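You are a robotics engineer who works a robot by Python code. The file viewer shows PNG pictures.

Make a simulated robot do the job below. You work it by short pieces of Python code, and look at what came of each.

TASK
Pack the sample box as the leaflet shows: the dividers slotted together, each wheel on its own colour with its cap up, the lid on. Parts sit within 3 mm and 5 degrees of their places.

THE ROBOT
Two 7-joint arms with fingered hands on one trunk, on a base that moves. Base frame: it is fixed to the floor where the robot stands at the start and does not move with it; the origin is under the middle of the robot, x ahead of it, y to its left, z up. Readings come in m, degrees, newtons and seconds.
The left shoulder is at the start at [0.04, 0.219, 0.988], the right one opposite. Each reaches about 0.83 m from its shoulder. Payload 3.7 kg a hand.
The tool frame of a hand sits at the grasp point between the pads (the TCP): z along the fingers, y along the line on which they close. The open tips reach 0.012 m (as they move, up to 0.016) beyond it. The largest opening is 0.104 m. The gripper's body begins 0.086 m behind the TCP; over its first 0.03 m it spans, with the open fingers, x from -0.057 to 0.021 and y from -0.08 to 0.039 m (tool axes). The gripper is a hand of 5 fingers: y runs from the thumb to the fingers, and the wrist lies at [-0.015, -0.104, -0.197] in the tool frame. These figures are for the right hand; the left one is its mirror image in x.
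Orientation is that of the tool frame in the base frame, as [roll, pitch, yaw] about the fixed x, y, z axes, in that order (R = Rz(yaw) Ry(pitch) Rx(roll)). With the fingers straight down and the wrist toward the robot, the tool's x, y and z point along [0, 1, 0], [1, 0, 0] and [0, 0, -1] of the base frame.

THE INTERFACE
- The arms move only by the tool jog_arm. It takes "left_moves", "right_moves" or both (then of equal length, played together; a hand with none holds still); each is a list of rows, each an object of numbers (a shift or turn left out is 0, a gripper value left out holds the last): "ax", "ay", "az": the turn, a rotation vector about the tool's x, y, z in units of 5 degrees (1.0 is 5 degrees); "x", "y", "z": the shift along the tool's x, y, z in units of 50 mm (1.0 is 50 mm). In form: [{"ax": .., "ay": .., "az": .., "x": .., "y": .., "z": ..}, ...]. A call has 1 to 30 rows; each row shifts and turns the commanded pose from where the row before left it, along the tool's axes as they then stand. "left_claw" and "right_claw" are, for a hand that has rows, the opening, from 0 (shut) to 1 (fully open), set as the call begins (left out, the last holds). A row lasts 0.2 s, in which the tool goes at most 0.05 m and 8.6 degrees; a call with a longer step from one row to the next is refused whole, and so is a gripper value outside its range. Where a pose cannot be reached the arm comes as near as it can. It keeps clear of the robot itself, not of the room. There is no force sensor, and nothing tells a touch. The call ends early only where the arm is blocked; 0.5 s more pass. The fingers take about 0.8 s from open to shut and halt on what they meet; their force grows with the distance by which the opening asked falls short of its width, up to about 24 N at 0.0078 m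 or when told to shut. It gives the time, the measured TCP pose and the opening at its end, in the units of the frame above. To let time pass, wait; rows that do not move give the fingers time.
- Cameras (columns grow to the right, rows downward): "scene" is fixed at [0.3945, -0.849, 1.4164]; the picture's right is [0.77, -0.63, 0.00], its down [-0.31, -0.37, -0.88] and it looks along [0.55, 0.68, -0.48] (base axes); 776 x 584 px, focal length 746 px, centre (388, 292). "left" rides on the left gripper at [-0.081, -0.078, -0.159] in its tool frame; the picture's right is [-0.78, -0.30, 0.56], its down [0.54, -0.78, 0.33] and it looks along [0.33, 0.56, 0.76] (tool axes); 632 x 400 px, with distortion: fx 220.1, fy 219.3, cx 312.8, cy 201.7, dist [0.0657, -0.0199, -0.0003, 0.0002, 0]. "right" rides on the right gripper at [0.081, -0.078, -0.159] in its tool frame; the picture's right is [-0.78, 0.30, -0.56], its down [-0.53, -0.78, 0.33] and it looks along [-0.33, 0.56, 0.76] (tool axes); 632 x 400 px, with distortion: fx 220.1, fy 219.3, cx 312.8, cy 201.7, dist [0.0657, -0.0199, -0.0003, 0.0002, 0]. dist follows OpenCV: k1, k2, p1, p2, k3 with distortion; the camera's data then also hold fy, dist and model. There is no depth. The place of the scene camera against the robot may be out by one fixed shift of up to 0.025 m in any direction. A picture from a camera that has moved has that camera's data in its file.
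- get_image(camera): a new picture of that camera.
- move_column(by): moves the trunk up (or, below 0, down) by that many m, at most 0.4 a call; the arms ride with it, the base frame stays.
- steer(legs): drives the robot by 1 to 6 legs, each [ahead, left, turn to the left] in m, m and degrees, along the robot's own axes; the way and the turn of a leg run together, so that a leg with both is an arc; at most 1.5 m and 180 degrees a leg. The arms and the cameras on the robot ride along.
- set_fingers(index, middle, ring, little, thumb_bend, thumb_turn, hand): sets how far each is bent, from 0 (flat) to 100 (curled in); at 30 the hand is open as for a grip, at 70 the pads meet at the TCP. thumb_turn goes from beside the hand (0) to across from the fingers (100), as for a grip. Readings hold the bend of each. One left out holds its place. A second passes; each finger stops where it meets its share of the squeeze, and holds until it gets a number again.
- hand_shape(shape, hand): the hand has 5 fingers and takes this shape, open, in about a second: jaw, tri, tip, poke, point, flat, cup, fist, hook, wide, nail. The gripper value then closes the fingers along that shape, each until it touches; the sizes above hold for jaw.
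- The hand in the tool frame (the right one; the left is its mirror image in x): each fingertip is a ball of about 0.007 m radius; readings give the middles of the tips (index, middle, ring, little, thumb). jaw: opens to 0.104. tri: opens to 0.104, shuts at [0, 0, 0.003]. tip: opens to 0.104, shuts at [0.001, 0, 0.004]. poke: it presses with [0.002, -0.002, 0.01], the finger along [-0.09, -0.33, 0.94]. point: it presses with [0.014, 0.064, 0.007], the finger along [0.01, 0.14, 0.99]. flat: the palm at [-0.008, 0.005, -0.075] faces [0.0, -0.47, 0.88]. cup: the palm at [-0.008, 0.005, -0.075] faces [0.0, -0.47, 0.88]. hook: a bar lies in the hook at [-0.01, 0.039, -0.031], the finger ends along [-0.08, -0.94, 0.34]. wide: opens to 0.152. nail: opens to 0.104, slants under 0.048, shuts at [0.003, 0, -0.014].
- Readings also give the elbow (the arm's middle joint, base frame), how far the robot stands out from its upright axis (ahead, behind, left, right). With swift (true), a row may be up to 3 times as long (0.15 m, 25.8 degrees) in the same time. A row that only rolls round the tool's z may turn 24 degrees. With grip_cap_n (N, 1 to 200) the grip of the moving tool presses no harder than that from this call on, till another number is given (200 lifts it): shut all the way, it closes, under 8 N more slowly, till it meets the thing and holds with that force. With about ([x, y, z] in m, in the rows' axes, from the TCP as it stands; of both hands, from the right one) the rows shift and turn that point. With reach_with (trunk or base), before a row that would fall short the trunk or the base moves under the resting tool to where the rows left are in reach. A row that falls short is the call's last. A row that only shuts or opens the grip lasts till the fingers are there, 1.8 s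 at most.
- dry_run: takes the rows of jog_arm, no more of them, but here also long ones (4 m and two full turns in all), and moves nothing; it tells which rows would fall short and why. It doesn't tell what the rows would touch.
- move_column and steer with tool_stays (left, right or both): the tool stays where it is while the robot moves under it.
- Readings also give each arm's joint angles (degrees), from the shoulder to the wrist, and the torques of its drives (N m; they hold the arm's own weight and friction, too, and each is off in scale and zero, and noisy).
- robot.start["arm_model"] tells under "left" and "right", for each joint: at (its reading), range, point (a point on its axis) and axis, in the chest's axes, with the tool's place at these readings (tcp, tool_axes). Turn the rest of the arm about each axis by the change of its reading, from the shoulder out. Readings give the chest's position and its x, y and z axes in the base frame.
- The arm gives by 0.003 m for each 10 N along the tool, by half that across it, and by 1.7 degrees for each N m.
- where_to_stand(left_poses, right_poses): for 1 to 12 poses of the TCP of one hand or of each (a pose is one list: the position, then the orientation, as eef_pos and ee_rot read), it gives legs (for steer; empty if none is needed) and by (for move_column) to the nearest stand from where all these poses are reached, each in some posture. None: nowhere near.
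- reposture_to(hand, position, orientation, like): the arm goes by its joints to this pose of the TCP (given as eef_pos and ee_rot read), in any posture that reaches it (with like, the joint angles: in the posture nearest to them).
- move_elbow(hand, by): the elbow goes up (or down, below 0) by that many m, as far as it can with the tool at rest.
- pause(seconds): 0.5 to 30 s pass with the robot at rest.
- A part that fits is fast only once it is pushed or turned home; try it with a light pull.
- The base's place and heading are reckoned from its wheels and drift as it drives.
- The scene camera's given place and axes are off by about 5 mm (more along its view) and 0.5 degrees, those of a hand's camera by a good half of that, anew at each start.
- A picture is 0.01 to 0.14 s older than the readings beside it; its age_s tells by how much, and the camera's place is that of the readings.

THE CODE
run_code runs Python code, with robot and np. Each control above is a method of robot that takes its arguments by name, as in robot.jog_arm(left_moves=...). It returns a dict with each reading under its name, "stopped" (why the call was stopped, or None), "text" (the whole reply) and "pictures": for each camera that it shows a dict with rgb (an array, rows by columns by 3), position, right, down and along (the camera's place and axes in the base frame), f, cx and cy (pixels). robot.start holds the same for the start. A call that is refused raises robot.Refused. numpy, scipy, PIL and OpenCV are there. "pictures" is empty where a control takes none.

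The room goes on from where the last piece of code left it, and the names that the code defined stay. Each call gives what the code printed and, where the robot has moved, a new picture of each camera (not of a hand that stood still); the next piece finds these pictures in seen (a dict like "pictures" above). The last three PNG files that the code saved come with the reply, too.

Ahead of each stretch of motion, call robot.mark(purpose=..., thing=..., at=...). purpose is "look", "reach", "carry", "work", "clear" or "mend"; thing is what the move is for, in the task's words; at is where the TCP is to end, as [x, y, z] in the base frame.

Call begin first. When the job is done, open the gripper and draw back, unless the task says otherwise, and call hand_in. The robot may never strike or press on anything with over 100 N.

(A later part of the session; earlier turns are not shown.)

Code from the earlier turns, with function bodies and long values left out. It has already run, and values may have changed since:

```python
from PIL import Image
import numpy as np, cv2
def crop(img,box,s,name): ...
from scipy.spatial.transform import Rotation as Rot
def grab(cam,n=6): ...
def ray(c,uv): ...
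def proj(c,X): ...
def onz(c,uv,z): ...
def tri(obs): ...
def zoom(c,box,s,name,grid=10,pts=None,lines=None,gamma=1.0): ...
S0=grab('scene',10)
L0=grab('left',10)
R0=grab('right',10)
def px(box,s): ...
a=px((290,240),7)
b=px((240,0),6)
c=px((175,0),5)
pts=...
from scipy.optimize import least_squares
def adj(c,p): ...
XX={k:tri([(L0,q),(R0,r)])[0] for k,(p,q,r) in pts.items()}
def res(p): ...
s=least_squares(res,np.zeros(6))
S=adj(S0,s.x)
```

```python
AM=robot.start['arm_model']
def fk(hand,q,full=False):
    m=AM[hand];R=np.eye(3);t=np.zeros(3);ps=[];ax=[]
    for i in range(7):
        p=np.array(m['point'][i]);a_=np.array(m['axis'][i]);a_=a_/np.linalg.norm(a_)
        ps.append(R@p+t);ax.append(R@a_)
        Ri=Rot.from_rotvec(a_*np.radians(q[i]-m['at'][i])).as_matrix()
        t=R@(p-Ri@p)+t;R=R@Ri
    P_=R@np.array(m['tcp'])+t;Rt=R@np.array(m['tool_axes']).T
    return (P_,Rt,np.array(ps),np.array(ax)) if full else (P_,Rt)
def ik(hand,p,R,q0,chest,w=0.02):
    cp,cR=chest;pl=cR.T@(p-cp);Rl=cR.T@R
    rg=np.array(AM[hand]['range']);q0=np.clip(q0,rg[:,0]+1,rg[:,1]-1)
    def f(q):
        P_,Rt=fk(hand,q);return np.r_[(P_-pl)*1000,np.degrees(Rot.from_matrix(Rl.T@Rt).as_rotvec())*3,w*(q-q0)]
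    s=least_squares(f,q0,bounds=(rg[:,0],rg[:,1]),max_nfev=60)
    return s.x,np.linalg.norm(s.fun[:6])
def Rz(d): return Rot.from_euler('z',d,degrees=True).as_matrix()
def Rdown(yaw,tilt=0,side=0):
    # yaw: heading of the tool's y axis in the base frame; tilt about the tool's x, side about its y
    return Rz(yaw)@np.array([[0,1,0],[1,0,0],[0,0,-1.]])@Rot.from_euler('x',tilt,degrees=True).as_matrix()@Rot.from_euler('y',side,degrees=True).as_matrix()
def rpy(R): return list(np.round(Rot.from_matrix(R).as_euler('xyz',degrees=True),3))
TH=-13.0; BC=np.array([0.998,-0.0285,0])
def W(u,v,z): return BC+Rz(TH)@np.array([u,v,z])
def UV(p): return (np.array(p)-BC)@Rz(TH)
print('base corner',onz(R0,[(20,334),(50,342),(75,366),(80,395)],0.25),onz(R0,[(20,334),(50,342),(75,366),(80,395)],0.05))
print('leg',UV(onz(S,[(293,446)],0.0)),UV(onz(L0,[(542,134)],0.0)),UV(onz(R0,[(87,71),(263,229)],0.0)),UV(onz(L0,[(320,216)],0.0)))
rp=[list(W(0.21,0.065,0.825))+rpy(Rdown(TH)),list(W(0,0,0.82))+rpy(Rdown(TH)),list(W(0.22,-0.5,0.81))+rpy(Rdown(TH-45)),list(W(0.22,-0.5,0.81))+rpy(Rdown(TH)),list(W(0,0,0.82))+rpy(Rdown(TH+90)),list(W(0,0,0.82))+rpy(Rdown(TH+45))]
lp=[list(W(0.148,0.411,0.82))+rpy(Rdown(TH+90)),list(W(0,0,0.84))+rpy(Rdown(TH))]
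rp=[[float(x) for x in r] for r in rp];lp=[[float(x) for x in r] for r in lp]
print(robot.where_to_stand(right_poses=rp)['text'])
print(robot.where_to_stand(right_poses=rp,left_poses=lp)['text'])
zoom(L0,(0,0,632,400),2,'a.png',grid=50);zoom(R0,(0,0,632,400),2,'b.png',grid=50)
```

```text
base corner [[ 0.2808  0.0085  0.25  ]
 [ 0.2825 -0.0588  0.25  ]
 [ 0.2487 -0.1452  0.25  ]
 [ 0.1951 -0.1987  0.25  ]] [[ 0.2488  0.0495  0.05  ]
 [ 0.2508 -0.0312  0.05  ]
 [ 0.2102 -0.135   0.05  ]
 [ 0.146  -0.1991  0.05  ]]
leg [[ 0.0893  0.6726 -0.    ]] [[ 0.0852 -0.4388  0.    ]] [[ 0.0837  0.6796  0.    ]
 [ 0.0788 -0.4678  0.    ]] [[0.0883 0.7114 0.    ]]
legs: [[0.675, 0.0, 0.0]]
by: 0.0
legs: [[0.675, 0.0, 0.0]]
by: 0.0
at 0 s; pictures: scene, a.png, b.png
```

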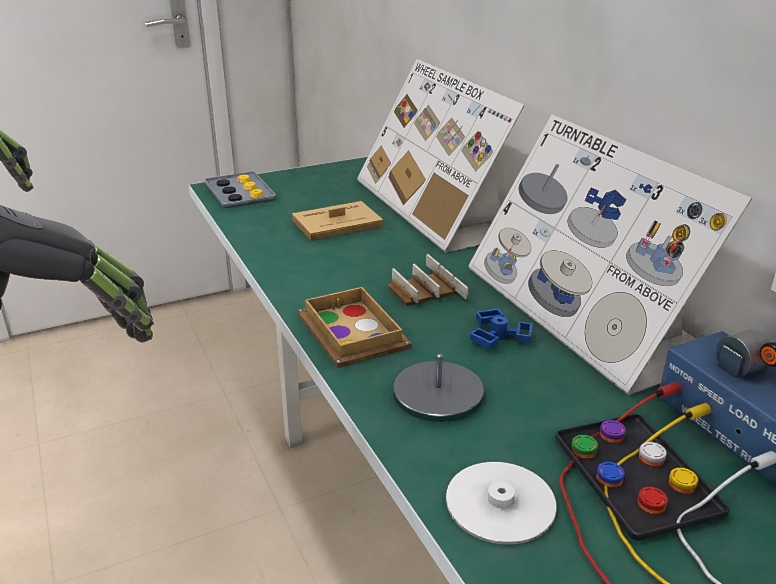

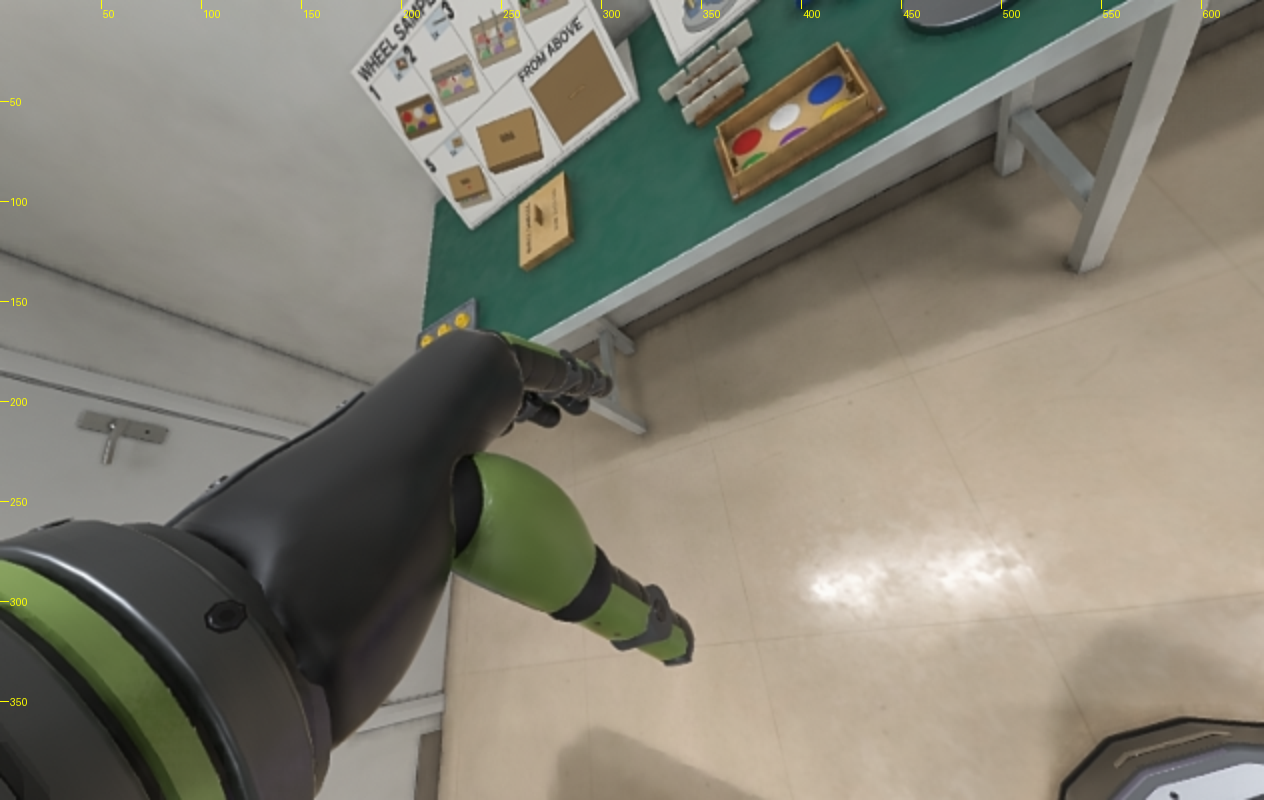

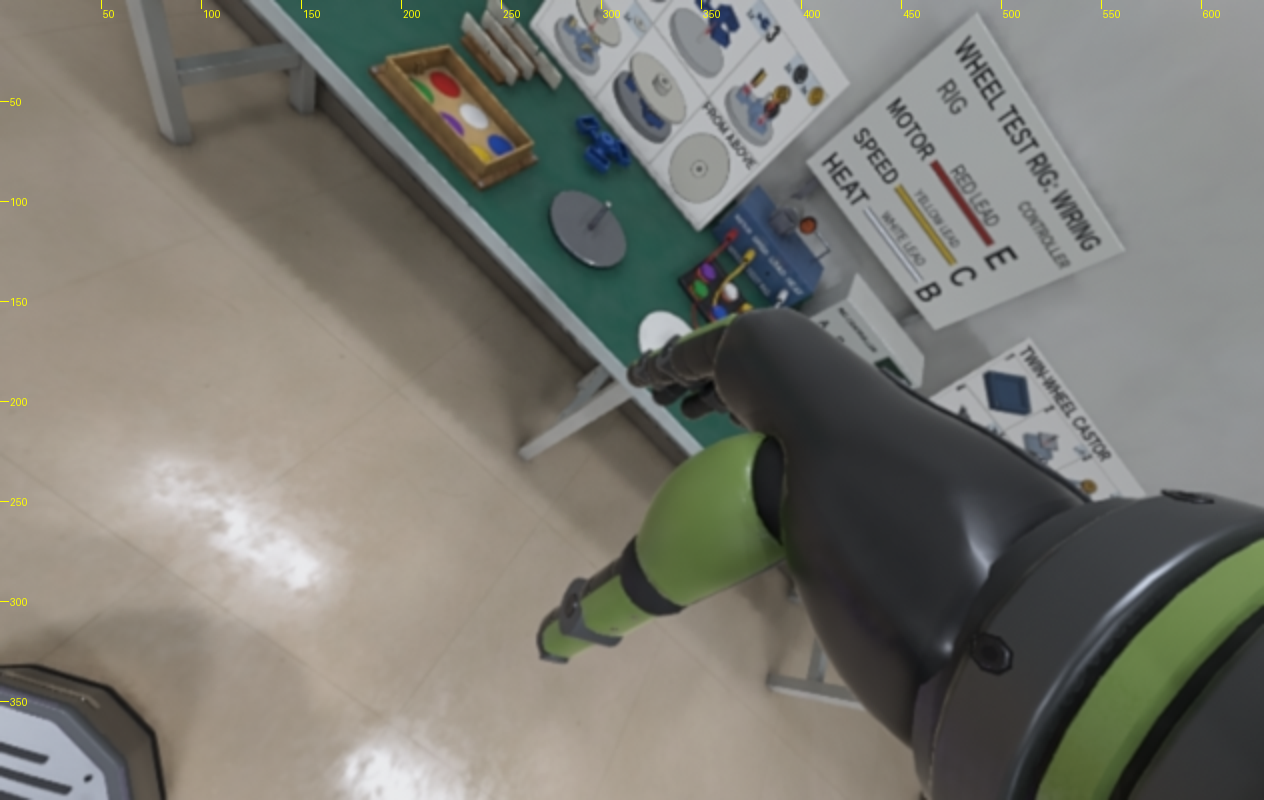

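```python
def margin(hand,q):
    rg=np.array(AM[hand]['range']);return np.min(np.minimum(q-rg[:,0],rg[:,1]-q))
tasks=[('right','long',W(0.21,0.065,0.825),TH),('right','box0',W(0,0,0.82),TH),('right','box0hi',W(0,0,0.90),TH),('right','box90',W(0,0.02,0.82),TH+90),('right','box45',W(-0.02,0.045,0.81),TH+45),
('right','yel0',W(0.21,-0.495,0.81),TH),('right','yel45',W(0.21,-0.495,0.81),TH+45),('right','yel-45',W(0.21,-0.495,0.81),TH-45),
('left','lid90',W(0.148,0.411,0.82),TH+90),('left','lid-90',W(0.148,0.411,0.82),TH-90),('left','lidbox',W(0,0,0.85),TH)]
for u0,v0,h in[(-0.36,0,0.987),(-0.36,0,1.1),(-0.40,0,1.1),(-0.36,0,1.2)]:
    ch=(W(u0,v0,h),Rz(TH));print(u0,v0,h)
    for hand,n,p,y in tasks:
        q,e=ik(hand,p,Rdown(y),np.array(AM[hand]['at']),ch)
        el=ch[0]+ch[1]@fk(hand,q,True)[2][3]
        print('  ',n,np.round(q),round(e,1),round(margin(hand,q)),np.round(UV(el),2))
```

```text
-0.36 0 0.987
   long [  84.    3.  -74.   76. -135.   90. -113.] 0.0 25 [-0.01 -0.21  0.96]
   box0 [  81.   15.  -76.  129. -127.  115.  -81.] 0.0 0 [-0.01 -0.28  0.94]
   box0hi [  95.   15.  -70.  125. -112.  115.  -80.] 0.0 0 [-0.01 -0.28  1.02]
   box90 [ 103.   32.  -98.  121.  -90.   47. -172.] 26.4 0 [-0.05 -0.37  1.05]
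   box45 [  75.   20.  -72.  129. -125.   89. -124.] 0.0 15 [-0.03 -0.31  0.91]
   yel0 [ 102.   69. -104.   74.  -91.   52. -172.] 5.6 0 [-0.19 -0.51  1.01]
   yel45 [ 130.   67. -147.   92. -103.   28. -172.] 107.1 0 [-0.21 -0.51  1.06]
   yel-45 [  77.   62.  -67.   79. -130.   81. -120.] 0.0 34 [-0.16 -0.49  0.96]
   lid90 [  90.   53.  -85.   89.   58. -115.  117.] 0.0 0 [-0.12  0.46  0.99]
   lid-90 [  68.   46.  -28.   51.   87. -115.  -86.] 0.0 0 [-0.1   0.44  0.92]
   lidbox [  86.   15.  -74.  128.   59. -115.  100.] 0.0 0 [-0.01  0.28  0.97]
-0.36 0 1.1
   long [  72.    3.  -79.   74. -144.   81. -110.] 0.0 20 [-0.02 -0.22  1.01]
   box0 [  61.   18.  -83.  127. -152.  110.  -87.] 0.0 5 [-0.05 -0.3   0.95]
   box0hi [  74.   16.  -78.  129. -135.  115.  -83.] 0.0 0 [-0.02 -0.29  1.02]
   box90 [ 118.   13. -140.  116.  -90.    4. -172.] 12.0 0 [-0.04 -0.28  1.23]
   box45 [  60.   24.  -82.  126. -144.   79. -127.] 0.0 18 [-0.06 -0.33  0.95]
   yel0 [  88.   66. -106.   71.  -91.   36. -172.] 4.4 0 [-0.18 -0.5   1.09]
   yel45 [ 112.   64. -147.   84. -108.    9. -172.] 92.3 0 [-0.18 -0.5   1.14]
   yel-45 [  65.   60.  -69.   76. -135.   69. -113.] 0.0 29 [-0.16 -0.48  1.03]
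   lid90 [  56.   47.  -53.   87.   32. -115.  110.] 0.0 0 [-0.13  0.44  0.98]
   lid-90 [  55.   42.  -20.   48.   78. -108.  -96.] 0.0 7 [-0.11  0.43  0.98]
   lidbox [  61.   16.  -77.  128.   30. -115.   90.] 0.0 0 [-0.05  0.29  0.95]
-0.4 0 1.1
   long [  74.   -1.  -79.   61. -142.   74. -116.] 0.0 22 [-0.06 -0.19  1.02]
   box0 [  65.   19.  -83.  120. -149.  103.  -90.] 0.0 12 [-0.08 -0.3   0.97]
   box0hi [  73.   17.  -75.  123. -138.  111.  -91.] 0.0 4 [-0.07 -0.29  1.02]
   box90 [ 118.   11. -143.  112.  -90.    1. -172.] 24.0 0 [-0.08 -0.27  1.23]
   box45 [  61.   24.  -80.  119. -140.   75. -133.] 0.0 24 [-0.1  -0.33  0.96]
   yel0 [  86.   59. -104.   61.  -90.   36. -172.] 11.9 0 [-0.18 -0.48  1.08]
   yel45 [ 108.   58. -147.   77. -105.    6. -172.] 97.5 0 [-0.19 -0.48  1.14]
   yel-45 [  67.   52.  -68.   63. -136.   67. -119.] 0.0 28 [-0.17 -0.46  1.03]
   lid90 [  54.   36.  -41.   75.   16. -114.   98.] 0.0 1 [-0.14  0.4   0.96]
   lid-90 [  71.   33.  -26.   19.   69. -104. -109.] 0.1 11 [-0.1   0.39  1.03]
   lidbox [  52.   14.  -65.  122.   21. -114.   73.] 0.0 1 [-0.11  0.28  0.91]
-0.36 0 1.2
   long [  63.    1.  -83.   65. -152.   70. -108.] 0.0 12 [-0.04 -0.2   1.06]
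   box0 [  54.   20.  -95.  118. -164.   97.  -84.] 0.0 0 [-0.07 -0.31  1.02]
   box0hi [  59.   18.  -85.  126. -156.  108.  -88.] 0.0 7 [-0.06 -0.3   1.04]
   box90 [ 103.    8. -146.  104. -121.   -2. -148.] 0.1 1 [-0.01 -0.25  1.26]
   box45 [  49.   25.  -87.  116. -158.   67. -130.] 0.0 6 [-0.1  -0.33  1.01]
   yel0 [  74.   60. -105.   62.  -90.   23. -172.] 7.7 0 [-0.16 -0.48  1.15]
   yel45 [  71.   38. -145.    8. -164.  -65.  -97.] 6.9 0 [-0.08 -0.4   1.1 ]
   yel-45 [  55.   54.  -69.   67. -141.   57. -109.] 0.0 23 [-0.15 -0.46  1.09]
   lid90 [  39.   37.  -39.   78.   15. -106.  106.] 0.0 9 [-0.14  0.4   1.01]
   lid-90 [  53.   37.  -22.   32.   75.  -98. -109.] 0.1 17 [-0.11  0.4   1.06]
   lidbox [  40.   18.  -76.  121.    7. -105.   78.] 0.0 10 [-0.12  0.3   0.97]
at 0 s; pictures: none, as the robot has not moved
```

```python
def ikm(hand,p,R,q0,chest):
    cp,cR=chest;pl=cR.T@(p-cp);Rl=cR.T@R
    rg=np.array(AM[hand]['range']);q0=np.clip(q0,rg[:,0]+1,rg[:,1]-1)
    def f(q):
        P_,Rt=fk(hand,q);m=np.minimum(q-rg[:,0],rg[:,1]-q)
        return np.r_[(P_-pl)*1000,np.degrees(Rot.from_matrix(Rl.T@Rt).as_rotvec())*3,0.05*np.maximum(0,35-m),0.002*(q-q0)]
    s=least_squares(f,q0,bounds=(rg[:,0],rg[:,1]),max_nfev=40)
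    return s.x,np.linalg.norm(s.fun[:6])
tasks=[('left','long',W(0.21,0.065,0.825),TH),('left','box0',W(0,0,0.82),TH),('left','box0hi',W(0,0,0.88),TH),('left','box-90',W(0,-0.02,0.82),TH-90),('left','lid90',W(0.148,0.411,0.82),TH+90),
('right','box45',W(-0.02,0.045,0.81),TH+45),('right','box-45',W(-0.02,0.045,0.81),TH-45),
('right','yel0',W(0.21,-0.495,0.81),TH),('right','yel-45',W(0.21,-0.495,0.81),TH-45)]
for u0,v0,h,t in[(-0.40,0,1.15,0),(-0.40,0,1.2,0),(-0.43,0,1.17,0),(-0.40,-0.04,1.17,0),(-0.40,-0.05,1.17,13)]:
    ch=(W(u0,v0,h),Rz(TH+t));print(u0,v0,h,t)
    for hand,n,p,y in tasks:
        q0=np.array([60,20,-60,100,20,-100,60.]) if hand=='left' else np.array([60,30,-70,100,-140,80,-120.])
        q,e=ikm(hand,p,Rdown(y),q0,ch)
        el=ch[0]+ch[1]@fk(hand,q,True)[2][3]
        print('  ',n,np.round(q),round(e,1),round(margin(hand,q)),np.round(UV(el),2))
```

```text
-0.4 0 1.15 0
   long [ 58.  16. -62.  76.  27. -74.  52.] 0.0 39 [-0.1   0.29  0.99]
   box0 [ 72.  19. -99. 117.  31. -92. 101.] 0.1 23 [-0.07  0.3   1.05]
   box0hi [  88.   18. -103.  121.   45.  -90.  107.] 0.2 23 [-0.05  0.3   1.13]
   box-90 [ 48.  24. -61. 100.  71. -71. -29.] 0.0 44 [-0.13  0.33  0.96]
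   lid90 [  63.   42.  -68.   71.   37. -102.  113.] 0.1 13 [-0.14  0.42  1.04]
   box45 [  78.   22. -107.  115. -144.   56. -114.] 0.0 20 [-0.07 -0.32  1.08]
   box-45 [  91.  -10. -118.   95. -109.   95.  -26.] 0.0 13 [-0.05 -0.15  1.15]
   yel0 [  80.   57. -105.   58.  -90.   30. -172.] 13.5 0 [-0.17 -0.47  1.11]
   yel-45 [  72.   51.  -88.   59. -129.   56. -111.] 0.0 35 [-0.16 -0.45  1.09]
-0.4 0 1.2 0
   long [ 55.  15. -65.  71.  25. -67.  54.] 0.0 38 [-0.1   0.29  1.03]
   box0 [ 51.  20. -86. 112.  15. -93.  87.] 0.0 22 [-0.12  0.31  1.01]
   box0hi [  75.   19. -100.  117.   34.  -91.  103.] 0.1 24 [-0.07  0.3   1.12]
   box-90 [ 43.  23. -62.  95.  68. -66. -34.] 0.0 46 [-0.15  0.33  0.99]
   lid90 [  51.   36.  -53.   65.   22. -100.  108.] 0.1 15 [-0.15  0.39  1.04]
   box45 [  69.   22. -105.  110. -151.   55. -117.] 0.0 13 [-0.08 -0.32  1.09]
   box-45 [  74.   -7. -112.   90. -126.  102.  -31.] 0.0 13 [-0.06 -0.16  1.11]
   yel0 [  74.   53. -104.   53.  -90.   24. -172.] 16.6 0 [-0.17 -0.46  1.14]
   yel-45 [  69.   47.  -91.   52. -129.   49. -109.] 0.0 35 [-0.15 -0.44  1.12]
-0.43 0 1.17 0
   long [ 61.  13. -67.  64.  31. -66.  51.] 0.0 36 [-0.11  0.28  1.03]
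   box0 [ 59.  20. -87. 110.  23. -91.  87.] 0.1 24 [-0.13  0.31  1.01]
   box0hi [ 75.  20. -93. 114.  37. -92.  95.] 0.0 23 [-0.1   0.31  1.09]
   box-90 [ 50.  22. -63.  91.  74. -68. -35.] 0.0 45 [-0.15  0.32  0.98]
   lid90 [  54.   30.  -44.   58.   14. -101.  100.] 0.0 14 [-0.15  0.36  1.02]
   box45 [  77.   22. -107.  108. -143.   51. -118.] 0.0 21 [-0.1  -0.32  1.1 ]
   box-45 [  78.   -6. -109.   89. -123.  102.  -36.] 0.1 13 [-0.09 -0.17  1.1 ]
   yel0 [  77.   50. -104.   48.  -90.   27. -172.] 22.5 0 [-0.18 -0.45  1.12]
   yel-45 [  69.   42.  -82.   43. -129.   52. -119.] 0.0 35 [-0.16 -0.41  1.09]
-0.4 -0.04 1.17 0
   long [ 59.  23. -68.  78.  31. -68.  54.] 0.0 46 [-0.1   0.29  1.02]
   box0 [ 62.  27. -93. 120.  24. -91.  93.] 0.1 24 [-0.11  0.31  1.03]
   box0hi [ 73.  27. -94. 125.  35. -94.  97.] 0.1 19 [-0.08  0.31  1.09]
   box-90 [ 44.  29. -58. 101.  73. -70. -35.] 0.0 43 [-0.16  0.32  0.97]
   lid90 [  52.   40.  -50.   66.   23. -100.  103.] 0.1 15 [-0.15  0.37  1.03]
   box45 [  78.   14. -110.  108. -145.   55. -109.] 0.0 19 [-0.06 -0.32  1.1 ]
   box-45 [  82.  -15. -114.   85. -115.  100.  -30.] 0.0 8 [-0.06 -0.16  1.12]
   yel0 [  77.   54. -102.   58.  -90.   30. -172.] 2.3 0 [-0.17 -0.5   1.12]
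   yel-45 [  75.   48.  -98.   62. -129.   55. -101.] 0.0 35 [-0.14 -0.48  1.11]
-0.4 -0.05 1.17 13
   long [ 72.   7. -88.  61.  45. -56.  53.] 0.0 30 [-0.12  0.26  1.07]
   box0 [  72.   15. -102.  111.   30.  -81.   93.] 0.0 33 [-0.14  0.3   1.07]
   box0hi [  83.   15. -102.  116.   41.  -82.   96.] 0.0 28 [-0.13  0.3   1.13]
   box-90 [ 51.  16. -66.  89.  77. -71. -43.] 0.0 39 [-0.19  0.29  0.98]
   lid90 [ 67.  20. -67.  43.  28. -89.  99.] 0.0 26 [-0.16  0.32  1.06]
   box45 [  67.   28.  -99.  117. -152.   66. -110.] 0.1 12 [-0.03 -0.32  1.06]
   box-45 [  88.   -6. -120.   93. -106.   96.  -19.] 0.0 17 [-0.02 -0.13  1.15]
   yel0 [  63.   76.  -88.   72.  -99.   29. -164.] 0.1 8 [-0.16 -0.53  1.13]
   yel-45 [  49.   68.  -64.   77. -139.   63. -100.] 0.1 25 [-0.14 -0.51  1.09]
at 0 s; pictures: none, as the robot has not moved
```

```python
robot.mark(purpose="reach",thing="long divider",at=[1.165,0.2,1.06])
r=robot.move_column(by=0.16,tool_stays="both");print(r['stopped'],r['left_eef_pos'],r['chest position'])
r=robot.steer(legs=[[0.60,0.0,0.0]]);print(r['text'])
```

```text
None [0.5682, 0.2023, 1.0617] [0.0021, -0.0009, 1.1477]
time: 6.8
left_eef_pos: [1.1697, 0.2049, 1.0606]
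left_ee_rot: [-179.8, 0.0, 90.4]
left_finger_gap: 0.1037
left_shape: jaw
left_bend: [30.0, 30.0, 30.0, 30.0, 30.0, 97.0]
left_fingertips: [[-0.0063, 0.0588, 0.0037], [0.0106, 0.0599, 0.0046], [0.0282, 0.0602, -0.0005], [0.0425, 0.0573, -0.0184], [-0.0002, -0.0584, 0.0022]]
left_joint angles: [70.8, 32.6, -38.4, 97.1, 45.8, -104.0, 37.1]
left_joint torques: [14.4, 1.48, 5.28, 4.29, -0.44, 0.62, 0.08]
left_elbow: [0.9028, 0.3806, 1.0714]
right_eef_pos: [1.1245, -0.2751, 1.0904]
right_ee_rot: [-179.8, 0.0, 90.4]
right_finger_gap: 0.1037
right_shape: jaw
right_bend: [30.0, 30.0, 30.0, 30.0, 30.0, 97.0]
right_fingertips: [[0.0062, 0.0574, 0.0036], [-0.011, 0.0586, 0.0035], [-0.0274, 0.0592, 0.0002], [-0.0428, 0.0577, -0.0187], [0.0004, -0.059, 0.0025]]
right_joint angles: [86.1, 56.1, -56.9, 104.7, -111.4, 93.0, -138.4]
right_joint torques: [10.08, 0.24, 6.94, -1.41, -0.61, -0.55, 0.14]
right_elbow: [0.8359, -0.47, 1.1441]
trunk travel left (down, up): [-0.385, 0.087]
robot x, y, heading: [0.603, 0.0008, 0.4]
stands out: [0.645, 0.352, 0.458, 0.55]
chest position: [0.608, -0.0009, 1.1478]
chest axes: [[1.0, 0.0064, -0.0047], [-0.0064, 1.0, 0.0005], [0.0047, -0.0005, 1.0]]
at 7 s; pictures: scene, right, left
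```

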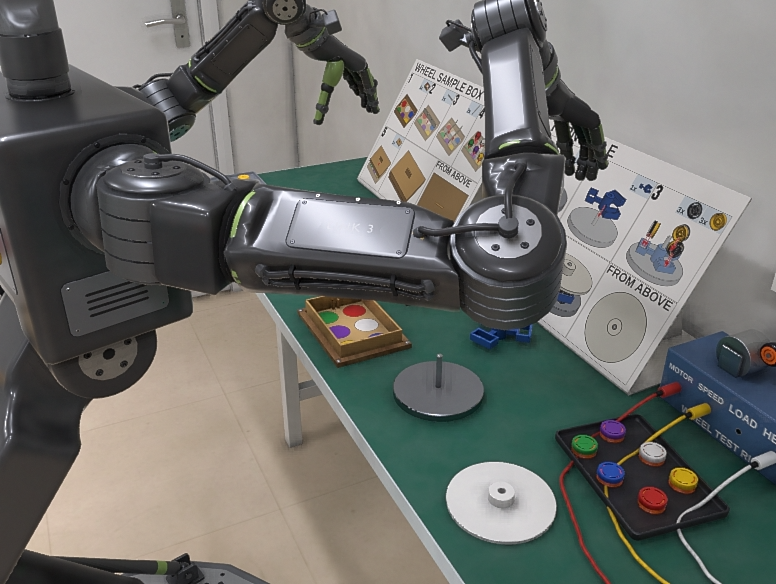

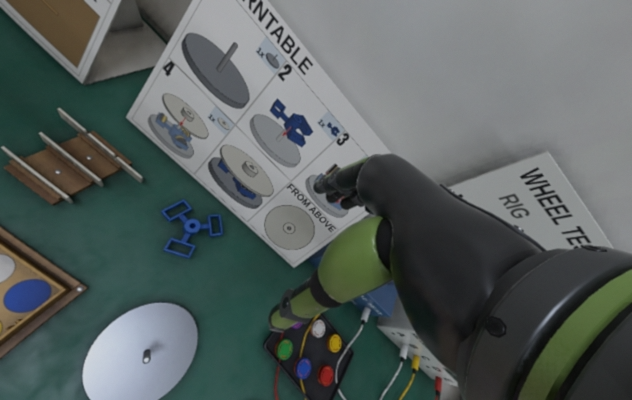

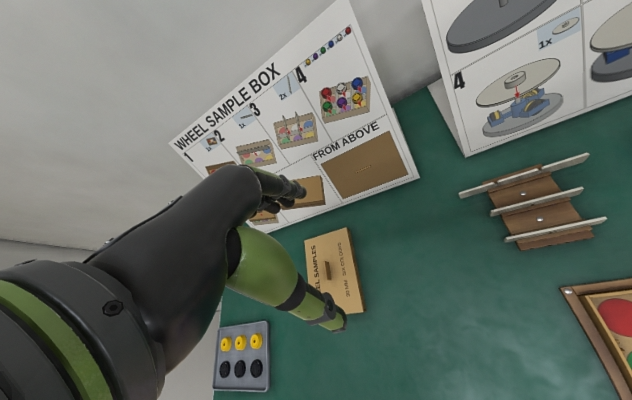

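```python
last=r
def pose(hand,r=None):
    r=r or last
    return np.array(r[hand+'_eef_pos']),Rot.from_euler('xyz',r[hand+'_ee_rot'],degrees=True).as_matrix()
VIEWS={}
def view(name,cam,n=12):
    c=grab(cam,n);c['cam']=cam
    if cam!='scene': c['tcp']=pose(cam)
    VIEWS[name]=c;return c
L1=view('L1','left');R1=view('R1','right')
zoom(L1,(160,10,430,230),5,'a.png')
zoom(L1,(445,135,625,265),7,'b.png')
zoom(R1,(0,95,160,215),8,'c.png',gamma=.8)
```

```text
at 7 s; pictures: a.png, b.png, c.png
```

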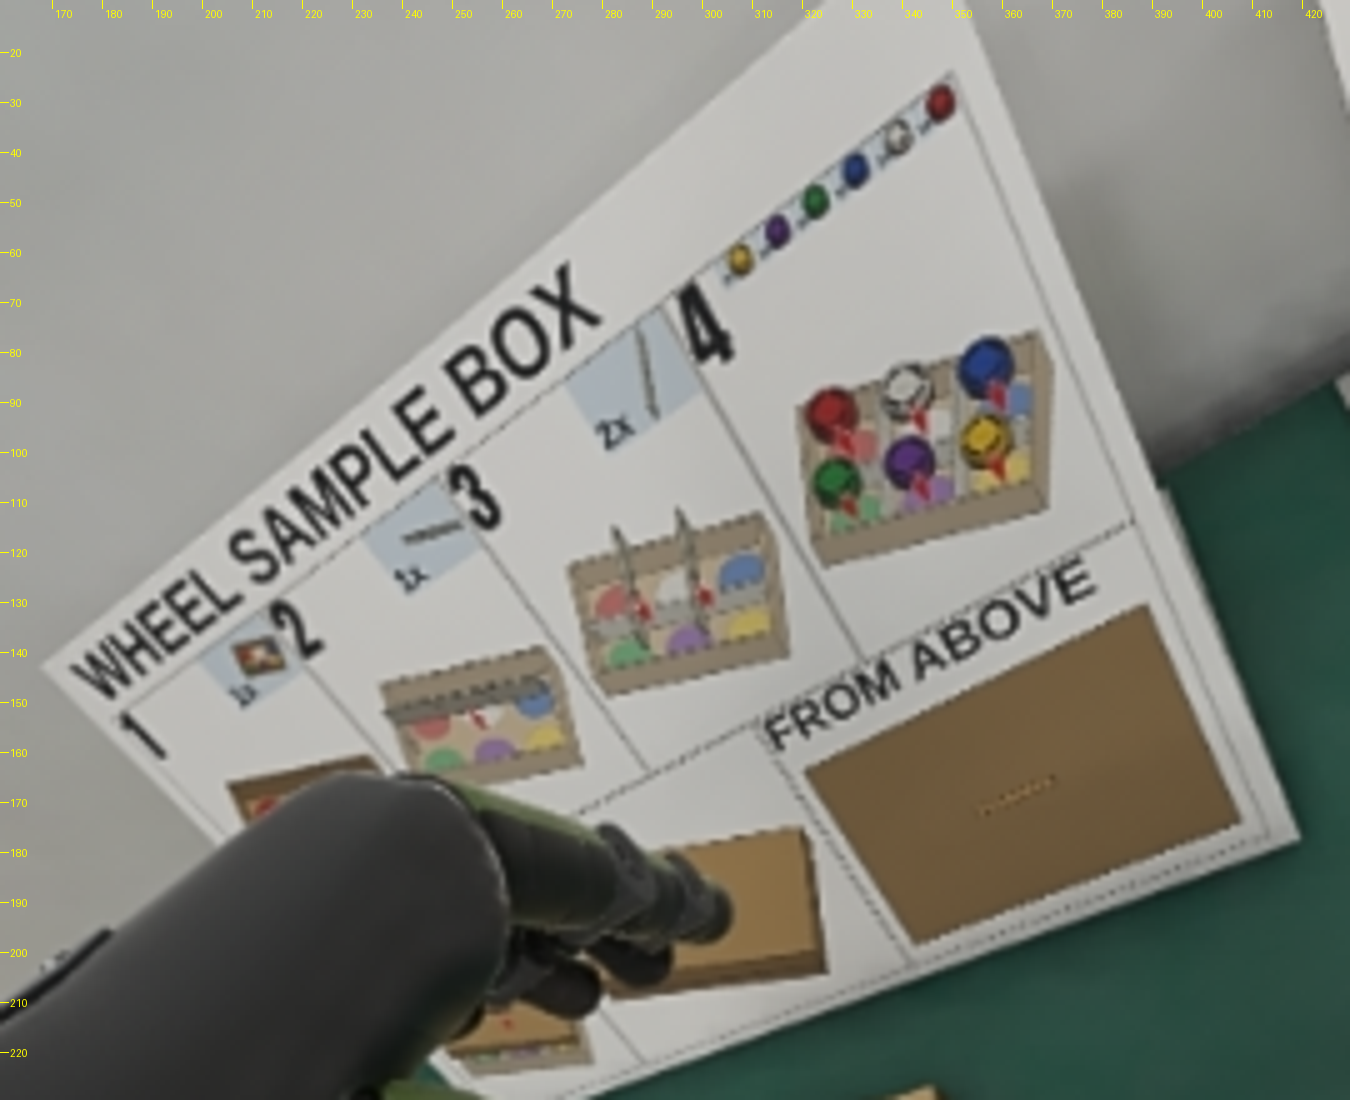

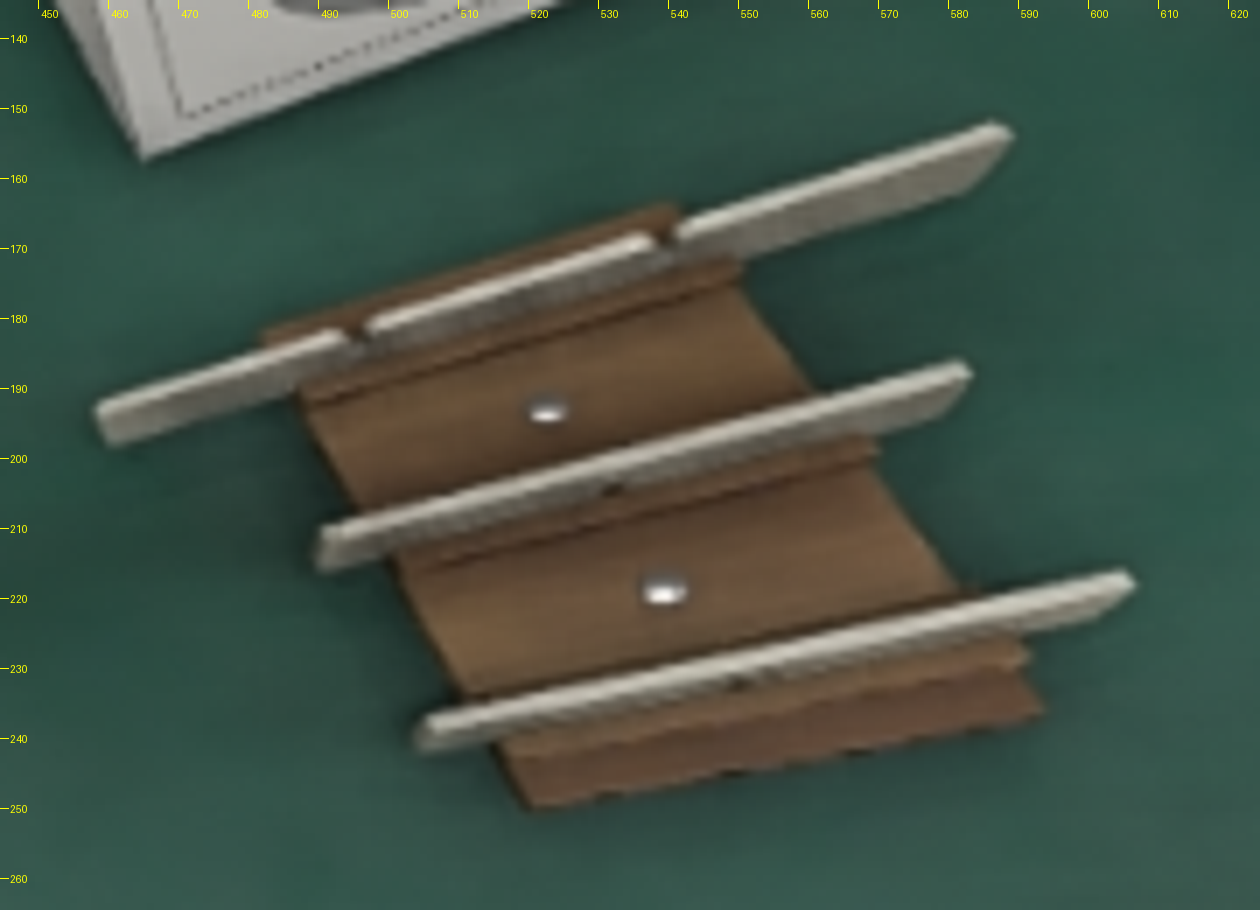

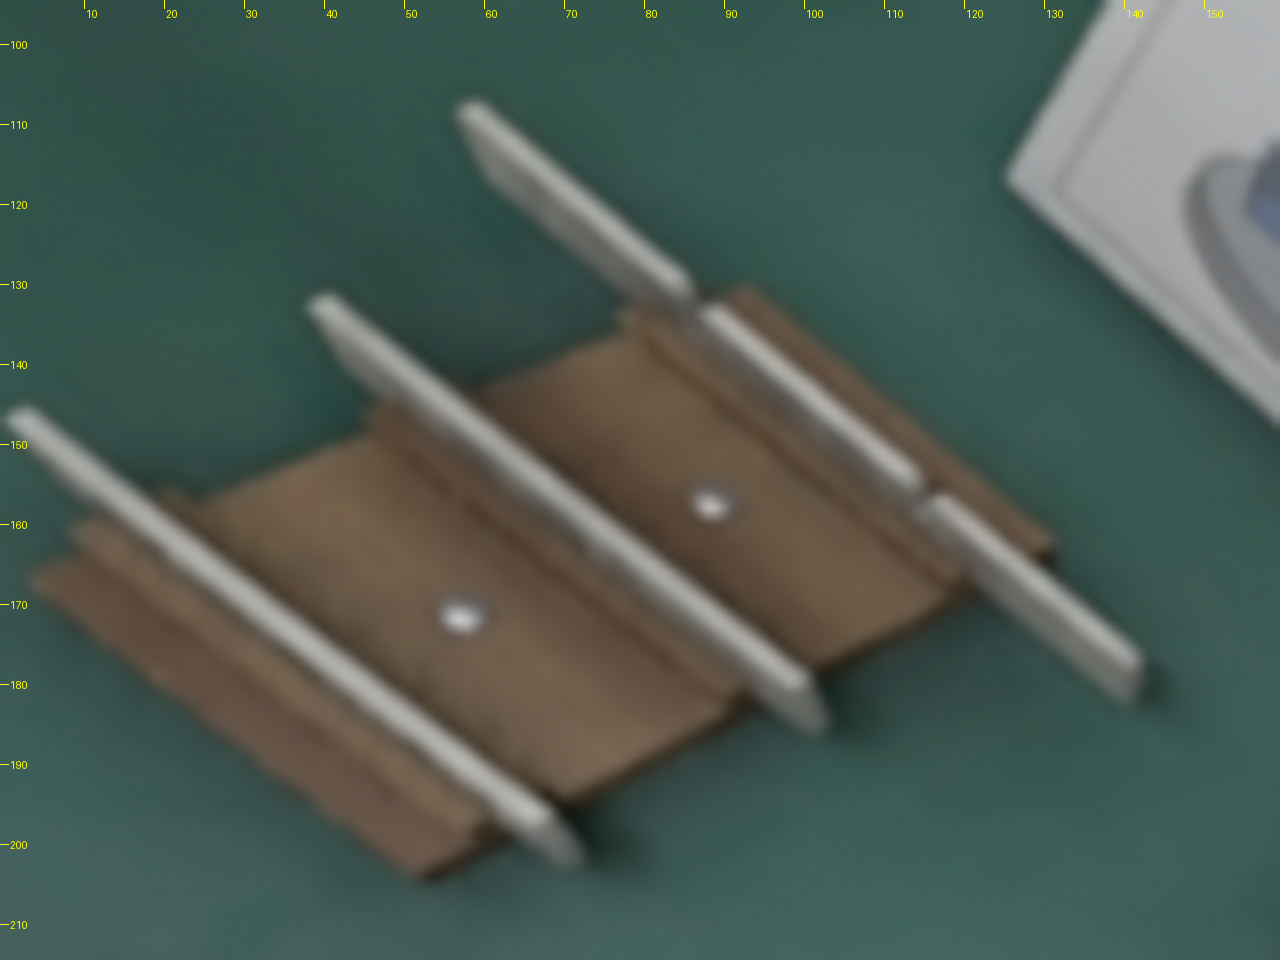

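```python
b=px((445,135),7);c=px((0,95),8);a=px((290,240),7)
p2={
'd3L':(a(962,99),b(97,409),c(468,106)),
'd3R':(a(1243,332),b(1005,126),c(1136,660)),
'd3s1':(a(1049,172),b(356,330),c(697,297)),
'd3s2':(a(1144,253),b(664,233),c(926,488)),
'd2L':(a(867,166),b(326,533),c(320,301)),
'd2R':(a(1045,323),b(965,367),c(801,683)),
'd1L':(a(722,197),b(427,724),c(18,414)),
'd1R':(a(896,357),b(1129,577),c(541,813)),
'rs1':(None,b(548,408),c(710,503)),
'rs2':(None,b(664,588),c(462,616)),
}
for k,(p,q,r_) in p2.items():
    X,e=tri([(L1,q),(R1,r_)]);print(k,X,UV(X),e, None if p is None else proj(S,X)[0]-p)
print(L1['position'],R1['position'])
```

```text
d3L [1.2299 0.0584 0.8272] [0.2064 0.1369 0.8272] [array([0.5, 0.8]), array([ 0.8, -0.6])] [-2.406   0.0434]
d3R [ 1.1983 -0.0791  0.8265] [ 0.2066 -0.0042  0.8265] [array([0.7, 0.9]), array([ 0.6, -0.5])] [-2.1639  0.3388]
d3s1 [1.2192 0.0134 0.8278] [0.2061 0.0905 0.8278] [array([0.5, 0.7]), array([ 0.6, -0.5])] [-2.4687 -0.338 ]
d3s2 [ 1.2086 -0.0336  0.8272] [0.2063 0.0424 0.8272] [array([0.7, 0.9]), array([ 0.7, -0.6])] [-2.2315 -0.3321]
d2L [1.1843 0.0432 0.8295] [0.1654 0.1118 0.8295] [array([0.7, 1. ]), array([ 1. , -0.7])] [-2.2091 -0.5408]
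d2R [ 1.1641 -0.0455  0.828 ] [0.1656 0.0208 0.828 ] [array([0.9, 1.1]), array([ 0.8, -0.7])] [-2.3354 -0.3213]
d1L [1.1453 0.0528 0.8285] [0.1253 0.1124 0.8285] [array([0.8, 1.2]), array([ 1.3, -0.8])] [-1.7916  0.041 ]
d1R [ 1.1249 -0.0361  0.8291] [0.1253 0.0211 0.8291] [array([0.9, 1. ]), array([ 0.9, -0.6])] [-2.1838 -0.6003]
rs1 [ 1.193  -0.0055  0.8071] [0.1848 0.0663 0.8071] [array([0.8, 1.1]), array([ 1. , -0.8])] None
rs2 [1.1539 0.0036 0.8067] [0.1447 0.0664 0.8067] [array([1. , 1.3]), array([ 1.2, -0.8])] None
[1.0923 0.1239 1.2209] [ 1.0449 -0.1955  1.2505]
at 7 s; pictures: none, as the robot has not moved
```

```python
from scipy.spatial.transform import Slerp
from scipy.interpolate import CubicSpline
def smooth_path(P,rad=0.03):
    # polyline with rounded corners, densely sampled
    P=[np.array(p,float) for p in P];out=[P[0]]
    for i in range(1,len(P)-1):
        a_,b_,c_=P[i-1],P[i],P[i+1];l1=np.linalg.norm(b_-a_);l2=np.linalg.norm(c_-b_)
        r1=min(rad,l1*(0.5 if i>1 else 0.6));r2=min(rad,l2*(0.5 if i<len(P)-2 else 0.6))
        s_=b_+(a_-b_)/l1*r1;e_=b_+(c_-b_)/l2*r2
        out+=list(np.linspace(out[-1],s_,30)[1:])
        out+=[(1-t)**2*s_+2*t*(1-t)*b_+t*t*e_ for t in np.linspace(0,1,30)[1:]]
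    out+=list(np.linspace(out[-1],P[-1],30)[1:])
    return np.array(out)
def plan(hand,way,R1=None,v=0.035,w=6.5,n=None,rad=0.04,turn=(0,1),start=None,ease=True):
    p0,R0_=start or pose(hand);R1=R0_ if R1 is None else R1
    D=smooth_path([p0]+list(way),rad);s=np.r_[0,np.cumsum(np.linalg.norm(np.diff(D,axis=0),axis=1)+1e-12)]
    rv=Rot.from_matrix(R0_.T@R1).as_rotvec();ang=np.degrees(np.linalg.norm(rv))
    def mk(n):
        t=np.arange(n+1)/n
        if ease and n>2:
            k=min(0.5,3.0/n);tt=np.linspace(0,1,1001);vel=np.minimum(1,np.minimum(tt,1-tt)/k+0.08);cs=np.r_[0,np.cumsum((vel[1:]+vel[:-1])/2)];f=np.interp(t,tt,cs/cs[-1])
        else: f=t
        ps=np.stack([np.interp(f*s[-1],s,D[:,i]) for i in range(3)],1)
        g=np.clip((f-turn[0])/(turn[1]-turn[0]),0,1)
        Rs=[R0_@Rot.from_rotvec(rv*x).as_matrix() for x in g]
        return ps,Rs,np.max(np.diff(f))*s[-1],np.max(np.diff(g))*ang
    if n is None:
        n=1
        while True:
            ps,Rs,dv,dw=mk(n)
            if dv<=v and dw<=w: break
            n+=1
    ps,Rs,_,_=mk(n)
    return ps,Rs
def torows(ps,Rs):
    rows=[]
    for i in range(1,len(ps)):
        d=Rs[i-1].T@(ps[i]-ps[i-1])/0.05;a_=np.degrees(Rot.from_matrix(Rs[i-1].T@Rs[i]).as_rotvec())/5
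        rows.append(dict(x=float(d[0]),y=float(d[1]),z=float(d[2]),ax=float(a_[0]),ay=float(a_[1]),az=float(a_[2])))
    return rows
def status(hand,r=None):
    r=r or last;p,R=pose(hand,r)
    print(hand,'stopped:',r['stopped'],'t',r['time'],'pos',p,'uv',UV(p),'rot',r[hand+'_ee_rot'],'gap',r[hand+'_finger_gap'],'q',r[hand+'_joint angles'])
def go(hand,way,R1=None,claw=None,cap=None,dry=False,**k):
    global last
    rows=torows(*plan(hand,way,R1,**k));assert len(rows)<=30,len(rows)
    kw={hand+'_moves':rows}
    if dry: print(len(rows),robot.dry_run(**kw)['text']);return
    if claw is not None: kw[hand+'_claw']=float(claw)
    if cap is not None: kw['grip_cap_n']=cap
    last=robot.jog_arm(**kw);status(hand)
    p,R=pose(hand);print('  rows',len(rows),'err mm',np.round((p-way[-1])*1000,1),'rot err',None if R1 is None else np.round(np.degrees(Rot.from_matrix(R@R1.T).as_rotvec()),2))
    return last
def claw(hand,val,cap=None):
    global last
    kw={hand+'_moves':[dict(x=0.0)],hand+'_claw':float(val)}
    if cap is not None: kw['grip_cap_n']=cap
    last=robot.jog_arm(**kw);status(hand);print('  tips',last[hand+'_fingertips'],last[hand+'_bend'])
def mark(p,t,at): robot.mark(purpose=p,thing=t,at=[float(x) for x in at])
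tgt=W(0.2064,0.0664,0.875)
go('left',[W(0.19,0.09,0.93),tgt],Rdown(TH),dry=True)
mark('reach','long divider',tgt)
last=robot.hand_shape(shape='tri',hand='left');print(last['left_fingertips'],last['left_bend'])
go('left',[W(0.19,0.09,0.93),tgt],Rdown(TH),claw=0.2)
print(last['left_fingertips'],last['left_bend'])
```

```text
11 every row is in reach
left fingertips at the last pose, as now bent (base frame): [[1.267, -0.029, 0.874], [1.272, -0.013, 0.873], [1.276, 0.004, 0.877], [1.277, 0.019, 0.896], [1.154, 0.003, 0.875]]
[[-0.009, 0.0575, 0.0035], [0.0088, 0.0591, 0.0046], [0.0252, -0.0068, -0.0498], [0.0368, -0.0087, -0.0544], [-0.0002, -0.0584, 0.0022]] [31.0, 30.0, 92.0, 92.0, 30.0, 97.0]
left stopped: None t 11.2 pos [ 1.2151 -0.0107  0.8767] uv [0.2075 0.0662 0.8767] rot [180.0, 0.0, 77.0] gap 0.0208 q [61.2, 6.7, -55.9, 72.8, 29.6, -76.7, 37.6]
  rows 11 err mm [ 1.1 -0.5  1.7] rot err [-0. -0. -0.]
[[-0.0091, 0.0179, 0.0033], [0.009, 0.0171, 0.0034], [0.0251, -0.0071, -0.055], [0.0357, -0.0081, -0.0618], [0.0004, -0.0185, 0.0028]] [61.0, 62.0, 95.0, 96.0, 62.0, 100.0]
at 11 s; pictures: scene, left
```

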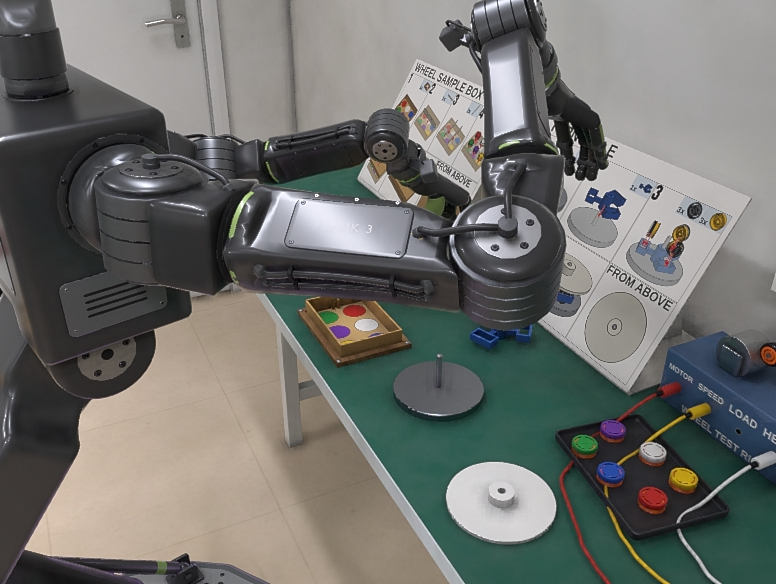

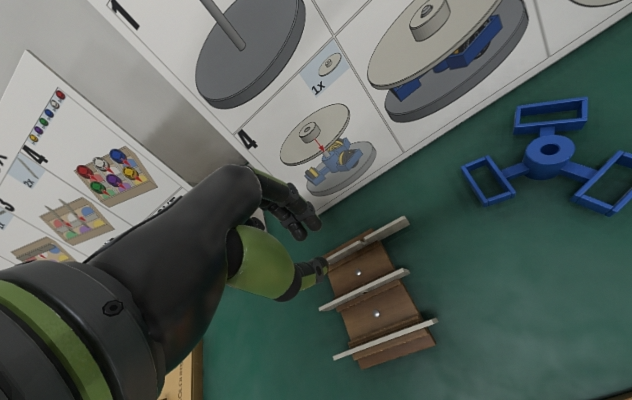

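```python
r=robot.get_image(camera='left');print({k:v for k,v in r.items() if k not in('pictures','text')})
L2=view('L2','left');L2['tips']=last['left_fingertips']
p,R=pose('left');tips=np.array(last['left_fingertips'])@R.T+p
print(proj(L2,tips))
zoom(L2,(280,195,450,375),7,'a.png',pts=proj(L2,tips[[0,1,4]]),gamma=.8)
print(R.T@(L2['position']-p),R.T@L2['right'],R.T@L2['down'],R.T@L2['along'])
p,R=L1['tcp'];print(R.T@(L1['position']-p),R.T@L1['right'],R.T@L1['down'],R.T@L1['along'])
```

```text
{'stopped': None, 'taken': ''}
[[320.8654 221.9175]
 [306.0416 232.2782]
 [249.5328 254.2475]
 [231.3077 261.252 ]
 [325.3526 263.5637]]
[-0.0809 -0.0777 -0.1608] [-0.7768 -0.2948  0.5565] [ 0.5336 -0.7774  0.333 ] [0.3345 0.5557 0.7611]
[-0.0805 -0.0785 -0.16  ] [-0.775  -0.2979  0.5574] [ 0.5368 -0.7755  0.3321] [0.3334 0.5565 0.761 ]
at 11 s; pictures: a.png
```

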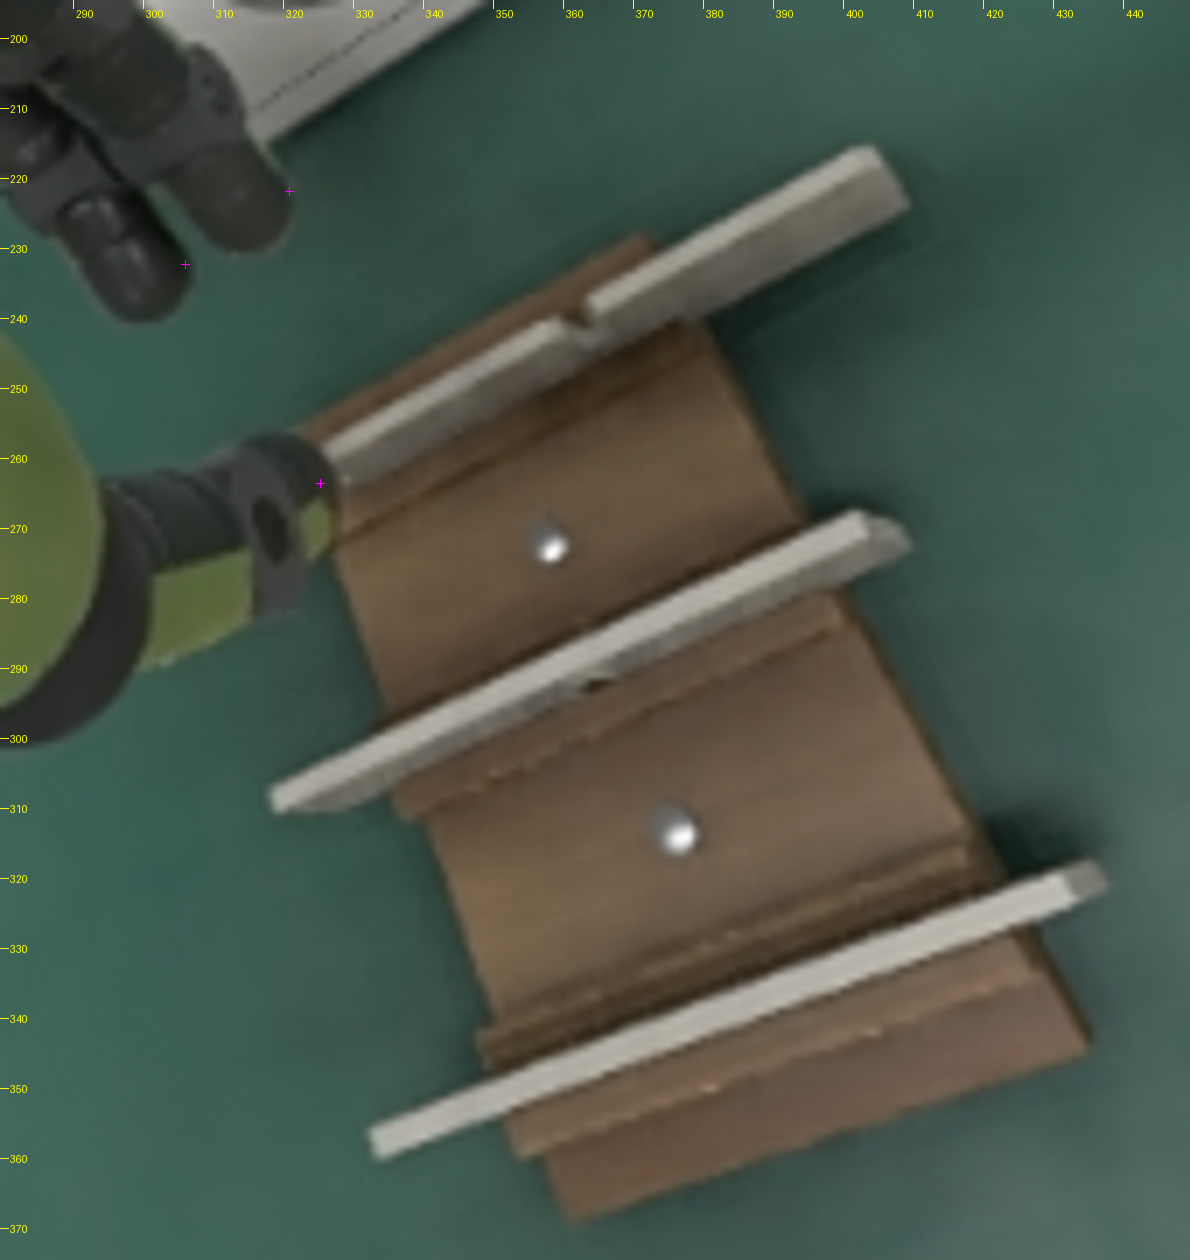

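```python
def tipsW(c,tips):
    p,R=c['tcp'];return np.array(tips)@R.T+p
def circ(c,X,r,n=24):
    d=X-c['position'];d/=np.linalg.norm(d);e1=np.cross(d,[0,0.3,1]);e1/=np.linalg.norm(e1);e2=np.cross(d,e1)
    return proj(c,[X+r*(np.cos(t)*e1+np.sin(t)*e2) for t in np.linspace(0,2*np.pi,n+1)])
L1['tips']=robot.start['left_fingertips'];R1['tips']=robot.start['right_fingertips']
L0['tcp']=pose('left',robot.start);R0['tcp']=pose('right',robot.start);L0['tips']=L1['tips'];R0['tips']=R1['tips'];L0['cam']='left';R0['cam']='right'
for c_ in(L0,R0,R1):
    p,R=c_['tcp'];print(R.T@(c_['position']-p),R.T@c_['right'],R.T@c_['down'],R.T@c_['along'])
zoom(L0,(250,160,370,345),6,'a.png',lines=[circ(L0,X,0.007) for X in tipsW(L0,L0['tips'])],gamma=.6)
zoom(R0,(260,160,380,345),6,'b.png',lines=[circ(R0,X,0.007) for X in tipsW(R0,R0['tips'])],gamma=.6)
zoom(L2,(270,190,350,290),11,'c.png',lines=[circ(L2,X,0.007) for X in tipsW(L2,L2['tips'])],gamma=.6)
```

```text
[-0.0799 -0.0776 -0.1588] [-0.7776 -0.2945  0.5556] [ 0.5334 -0.7767  0.3348] [0.3329 0.5566 0.7611]
[ 0.0825 -0.0805 -0.1589] [-0.7759  0.2938 -0.5581] [-0.5344 -0.7762  0.3343] [-0.3351  0.5578  0.7594]
[ 0.0802 -0.0796 -0.1598] [-0.7777  0.295  -0.5552] [-0.5331 -0.7776  0.3335] [-0.3333  0.5552  0.762 ]
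at 11 s; pictures: a.png, b.png, c.png
```

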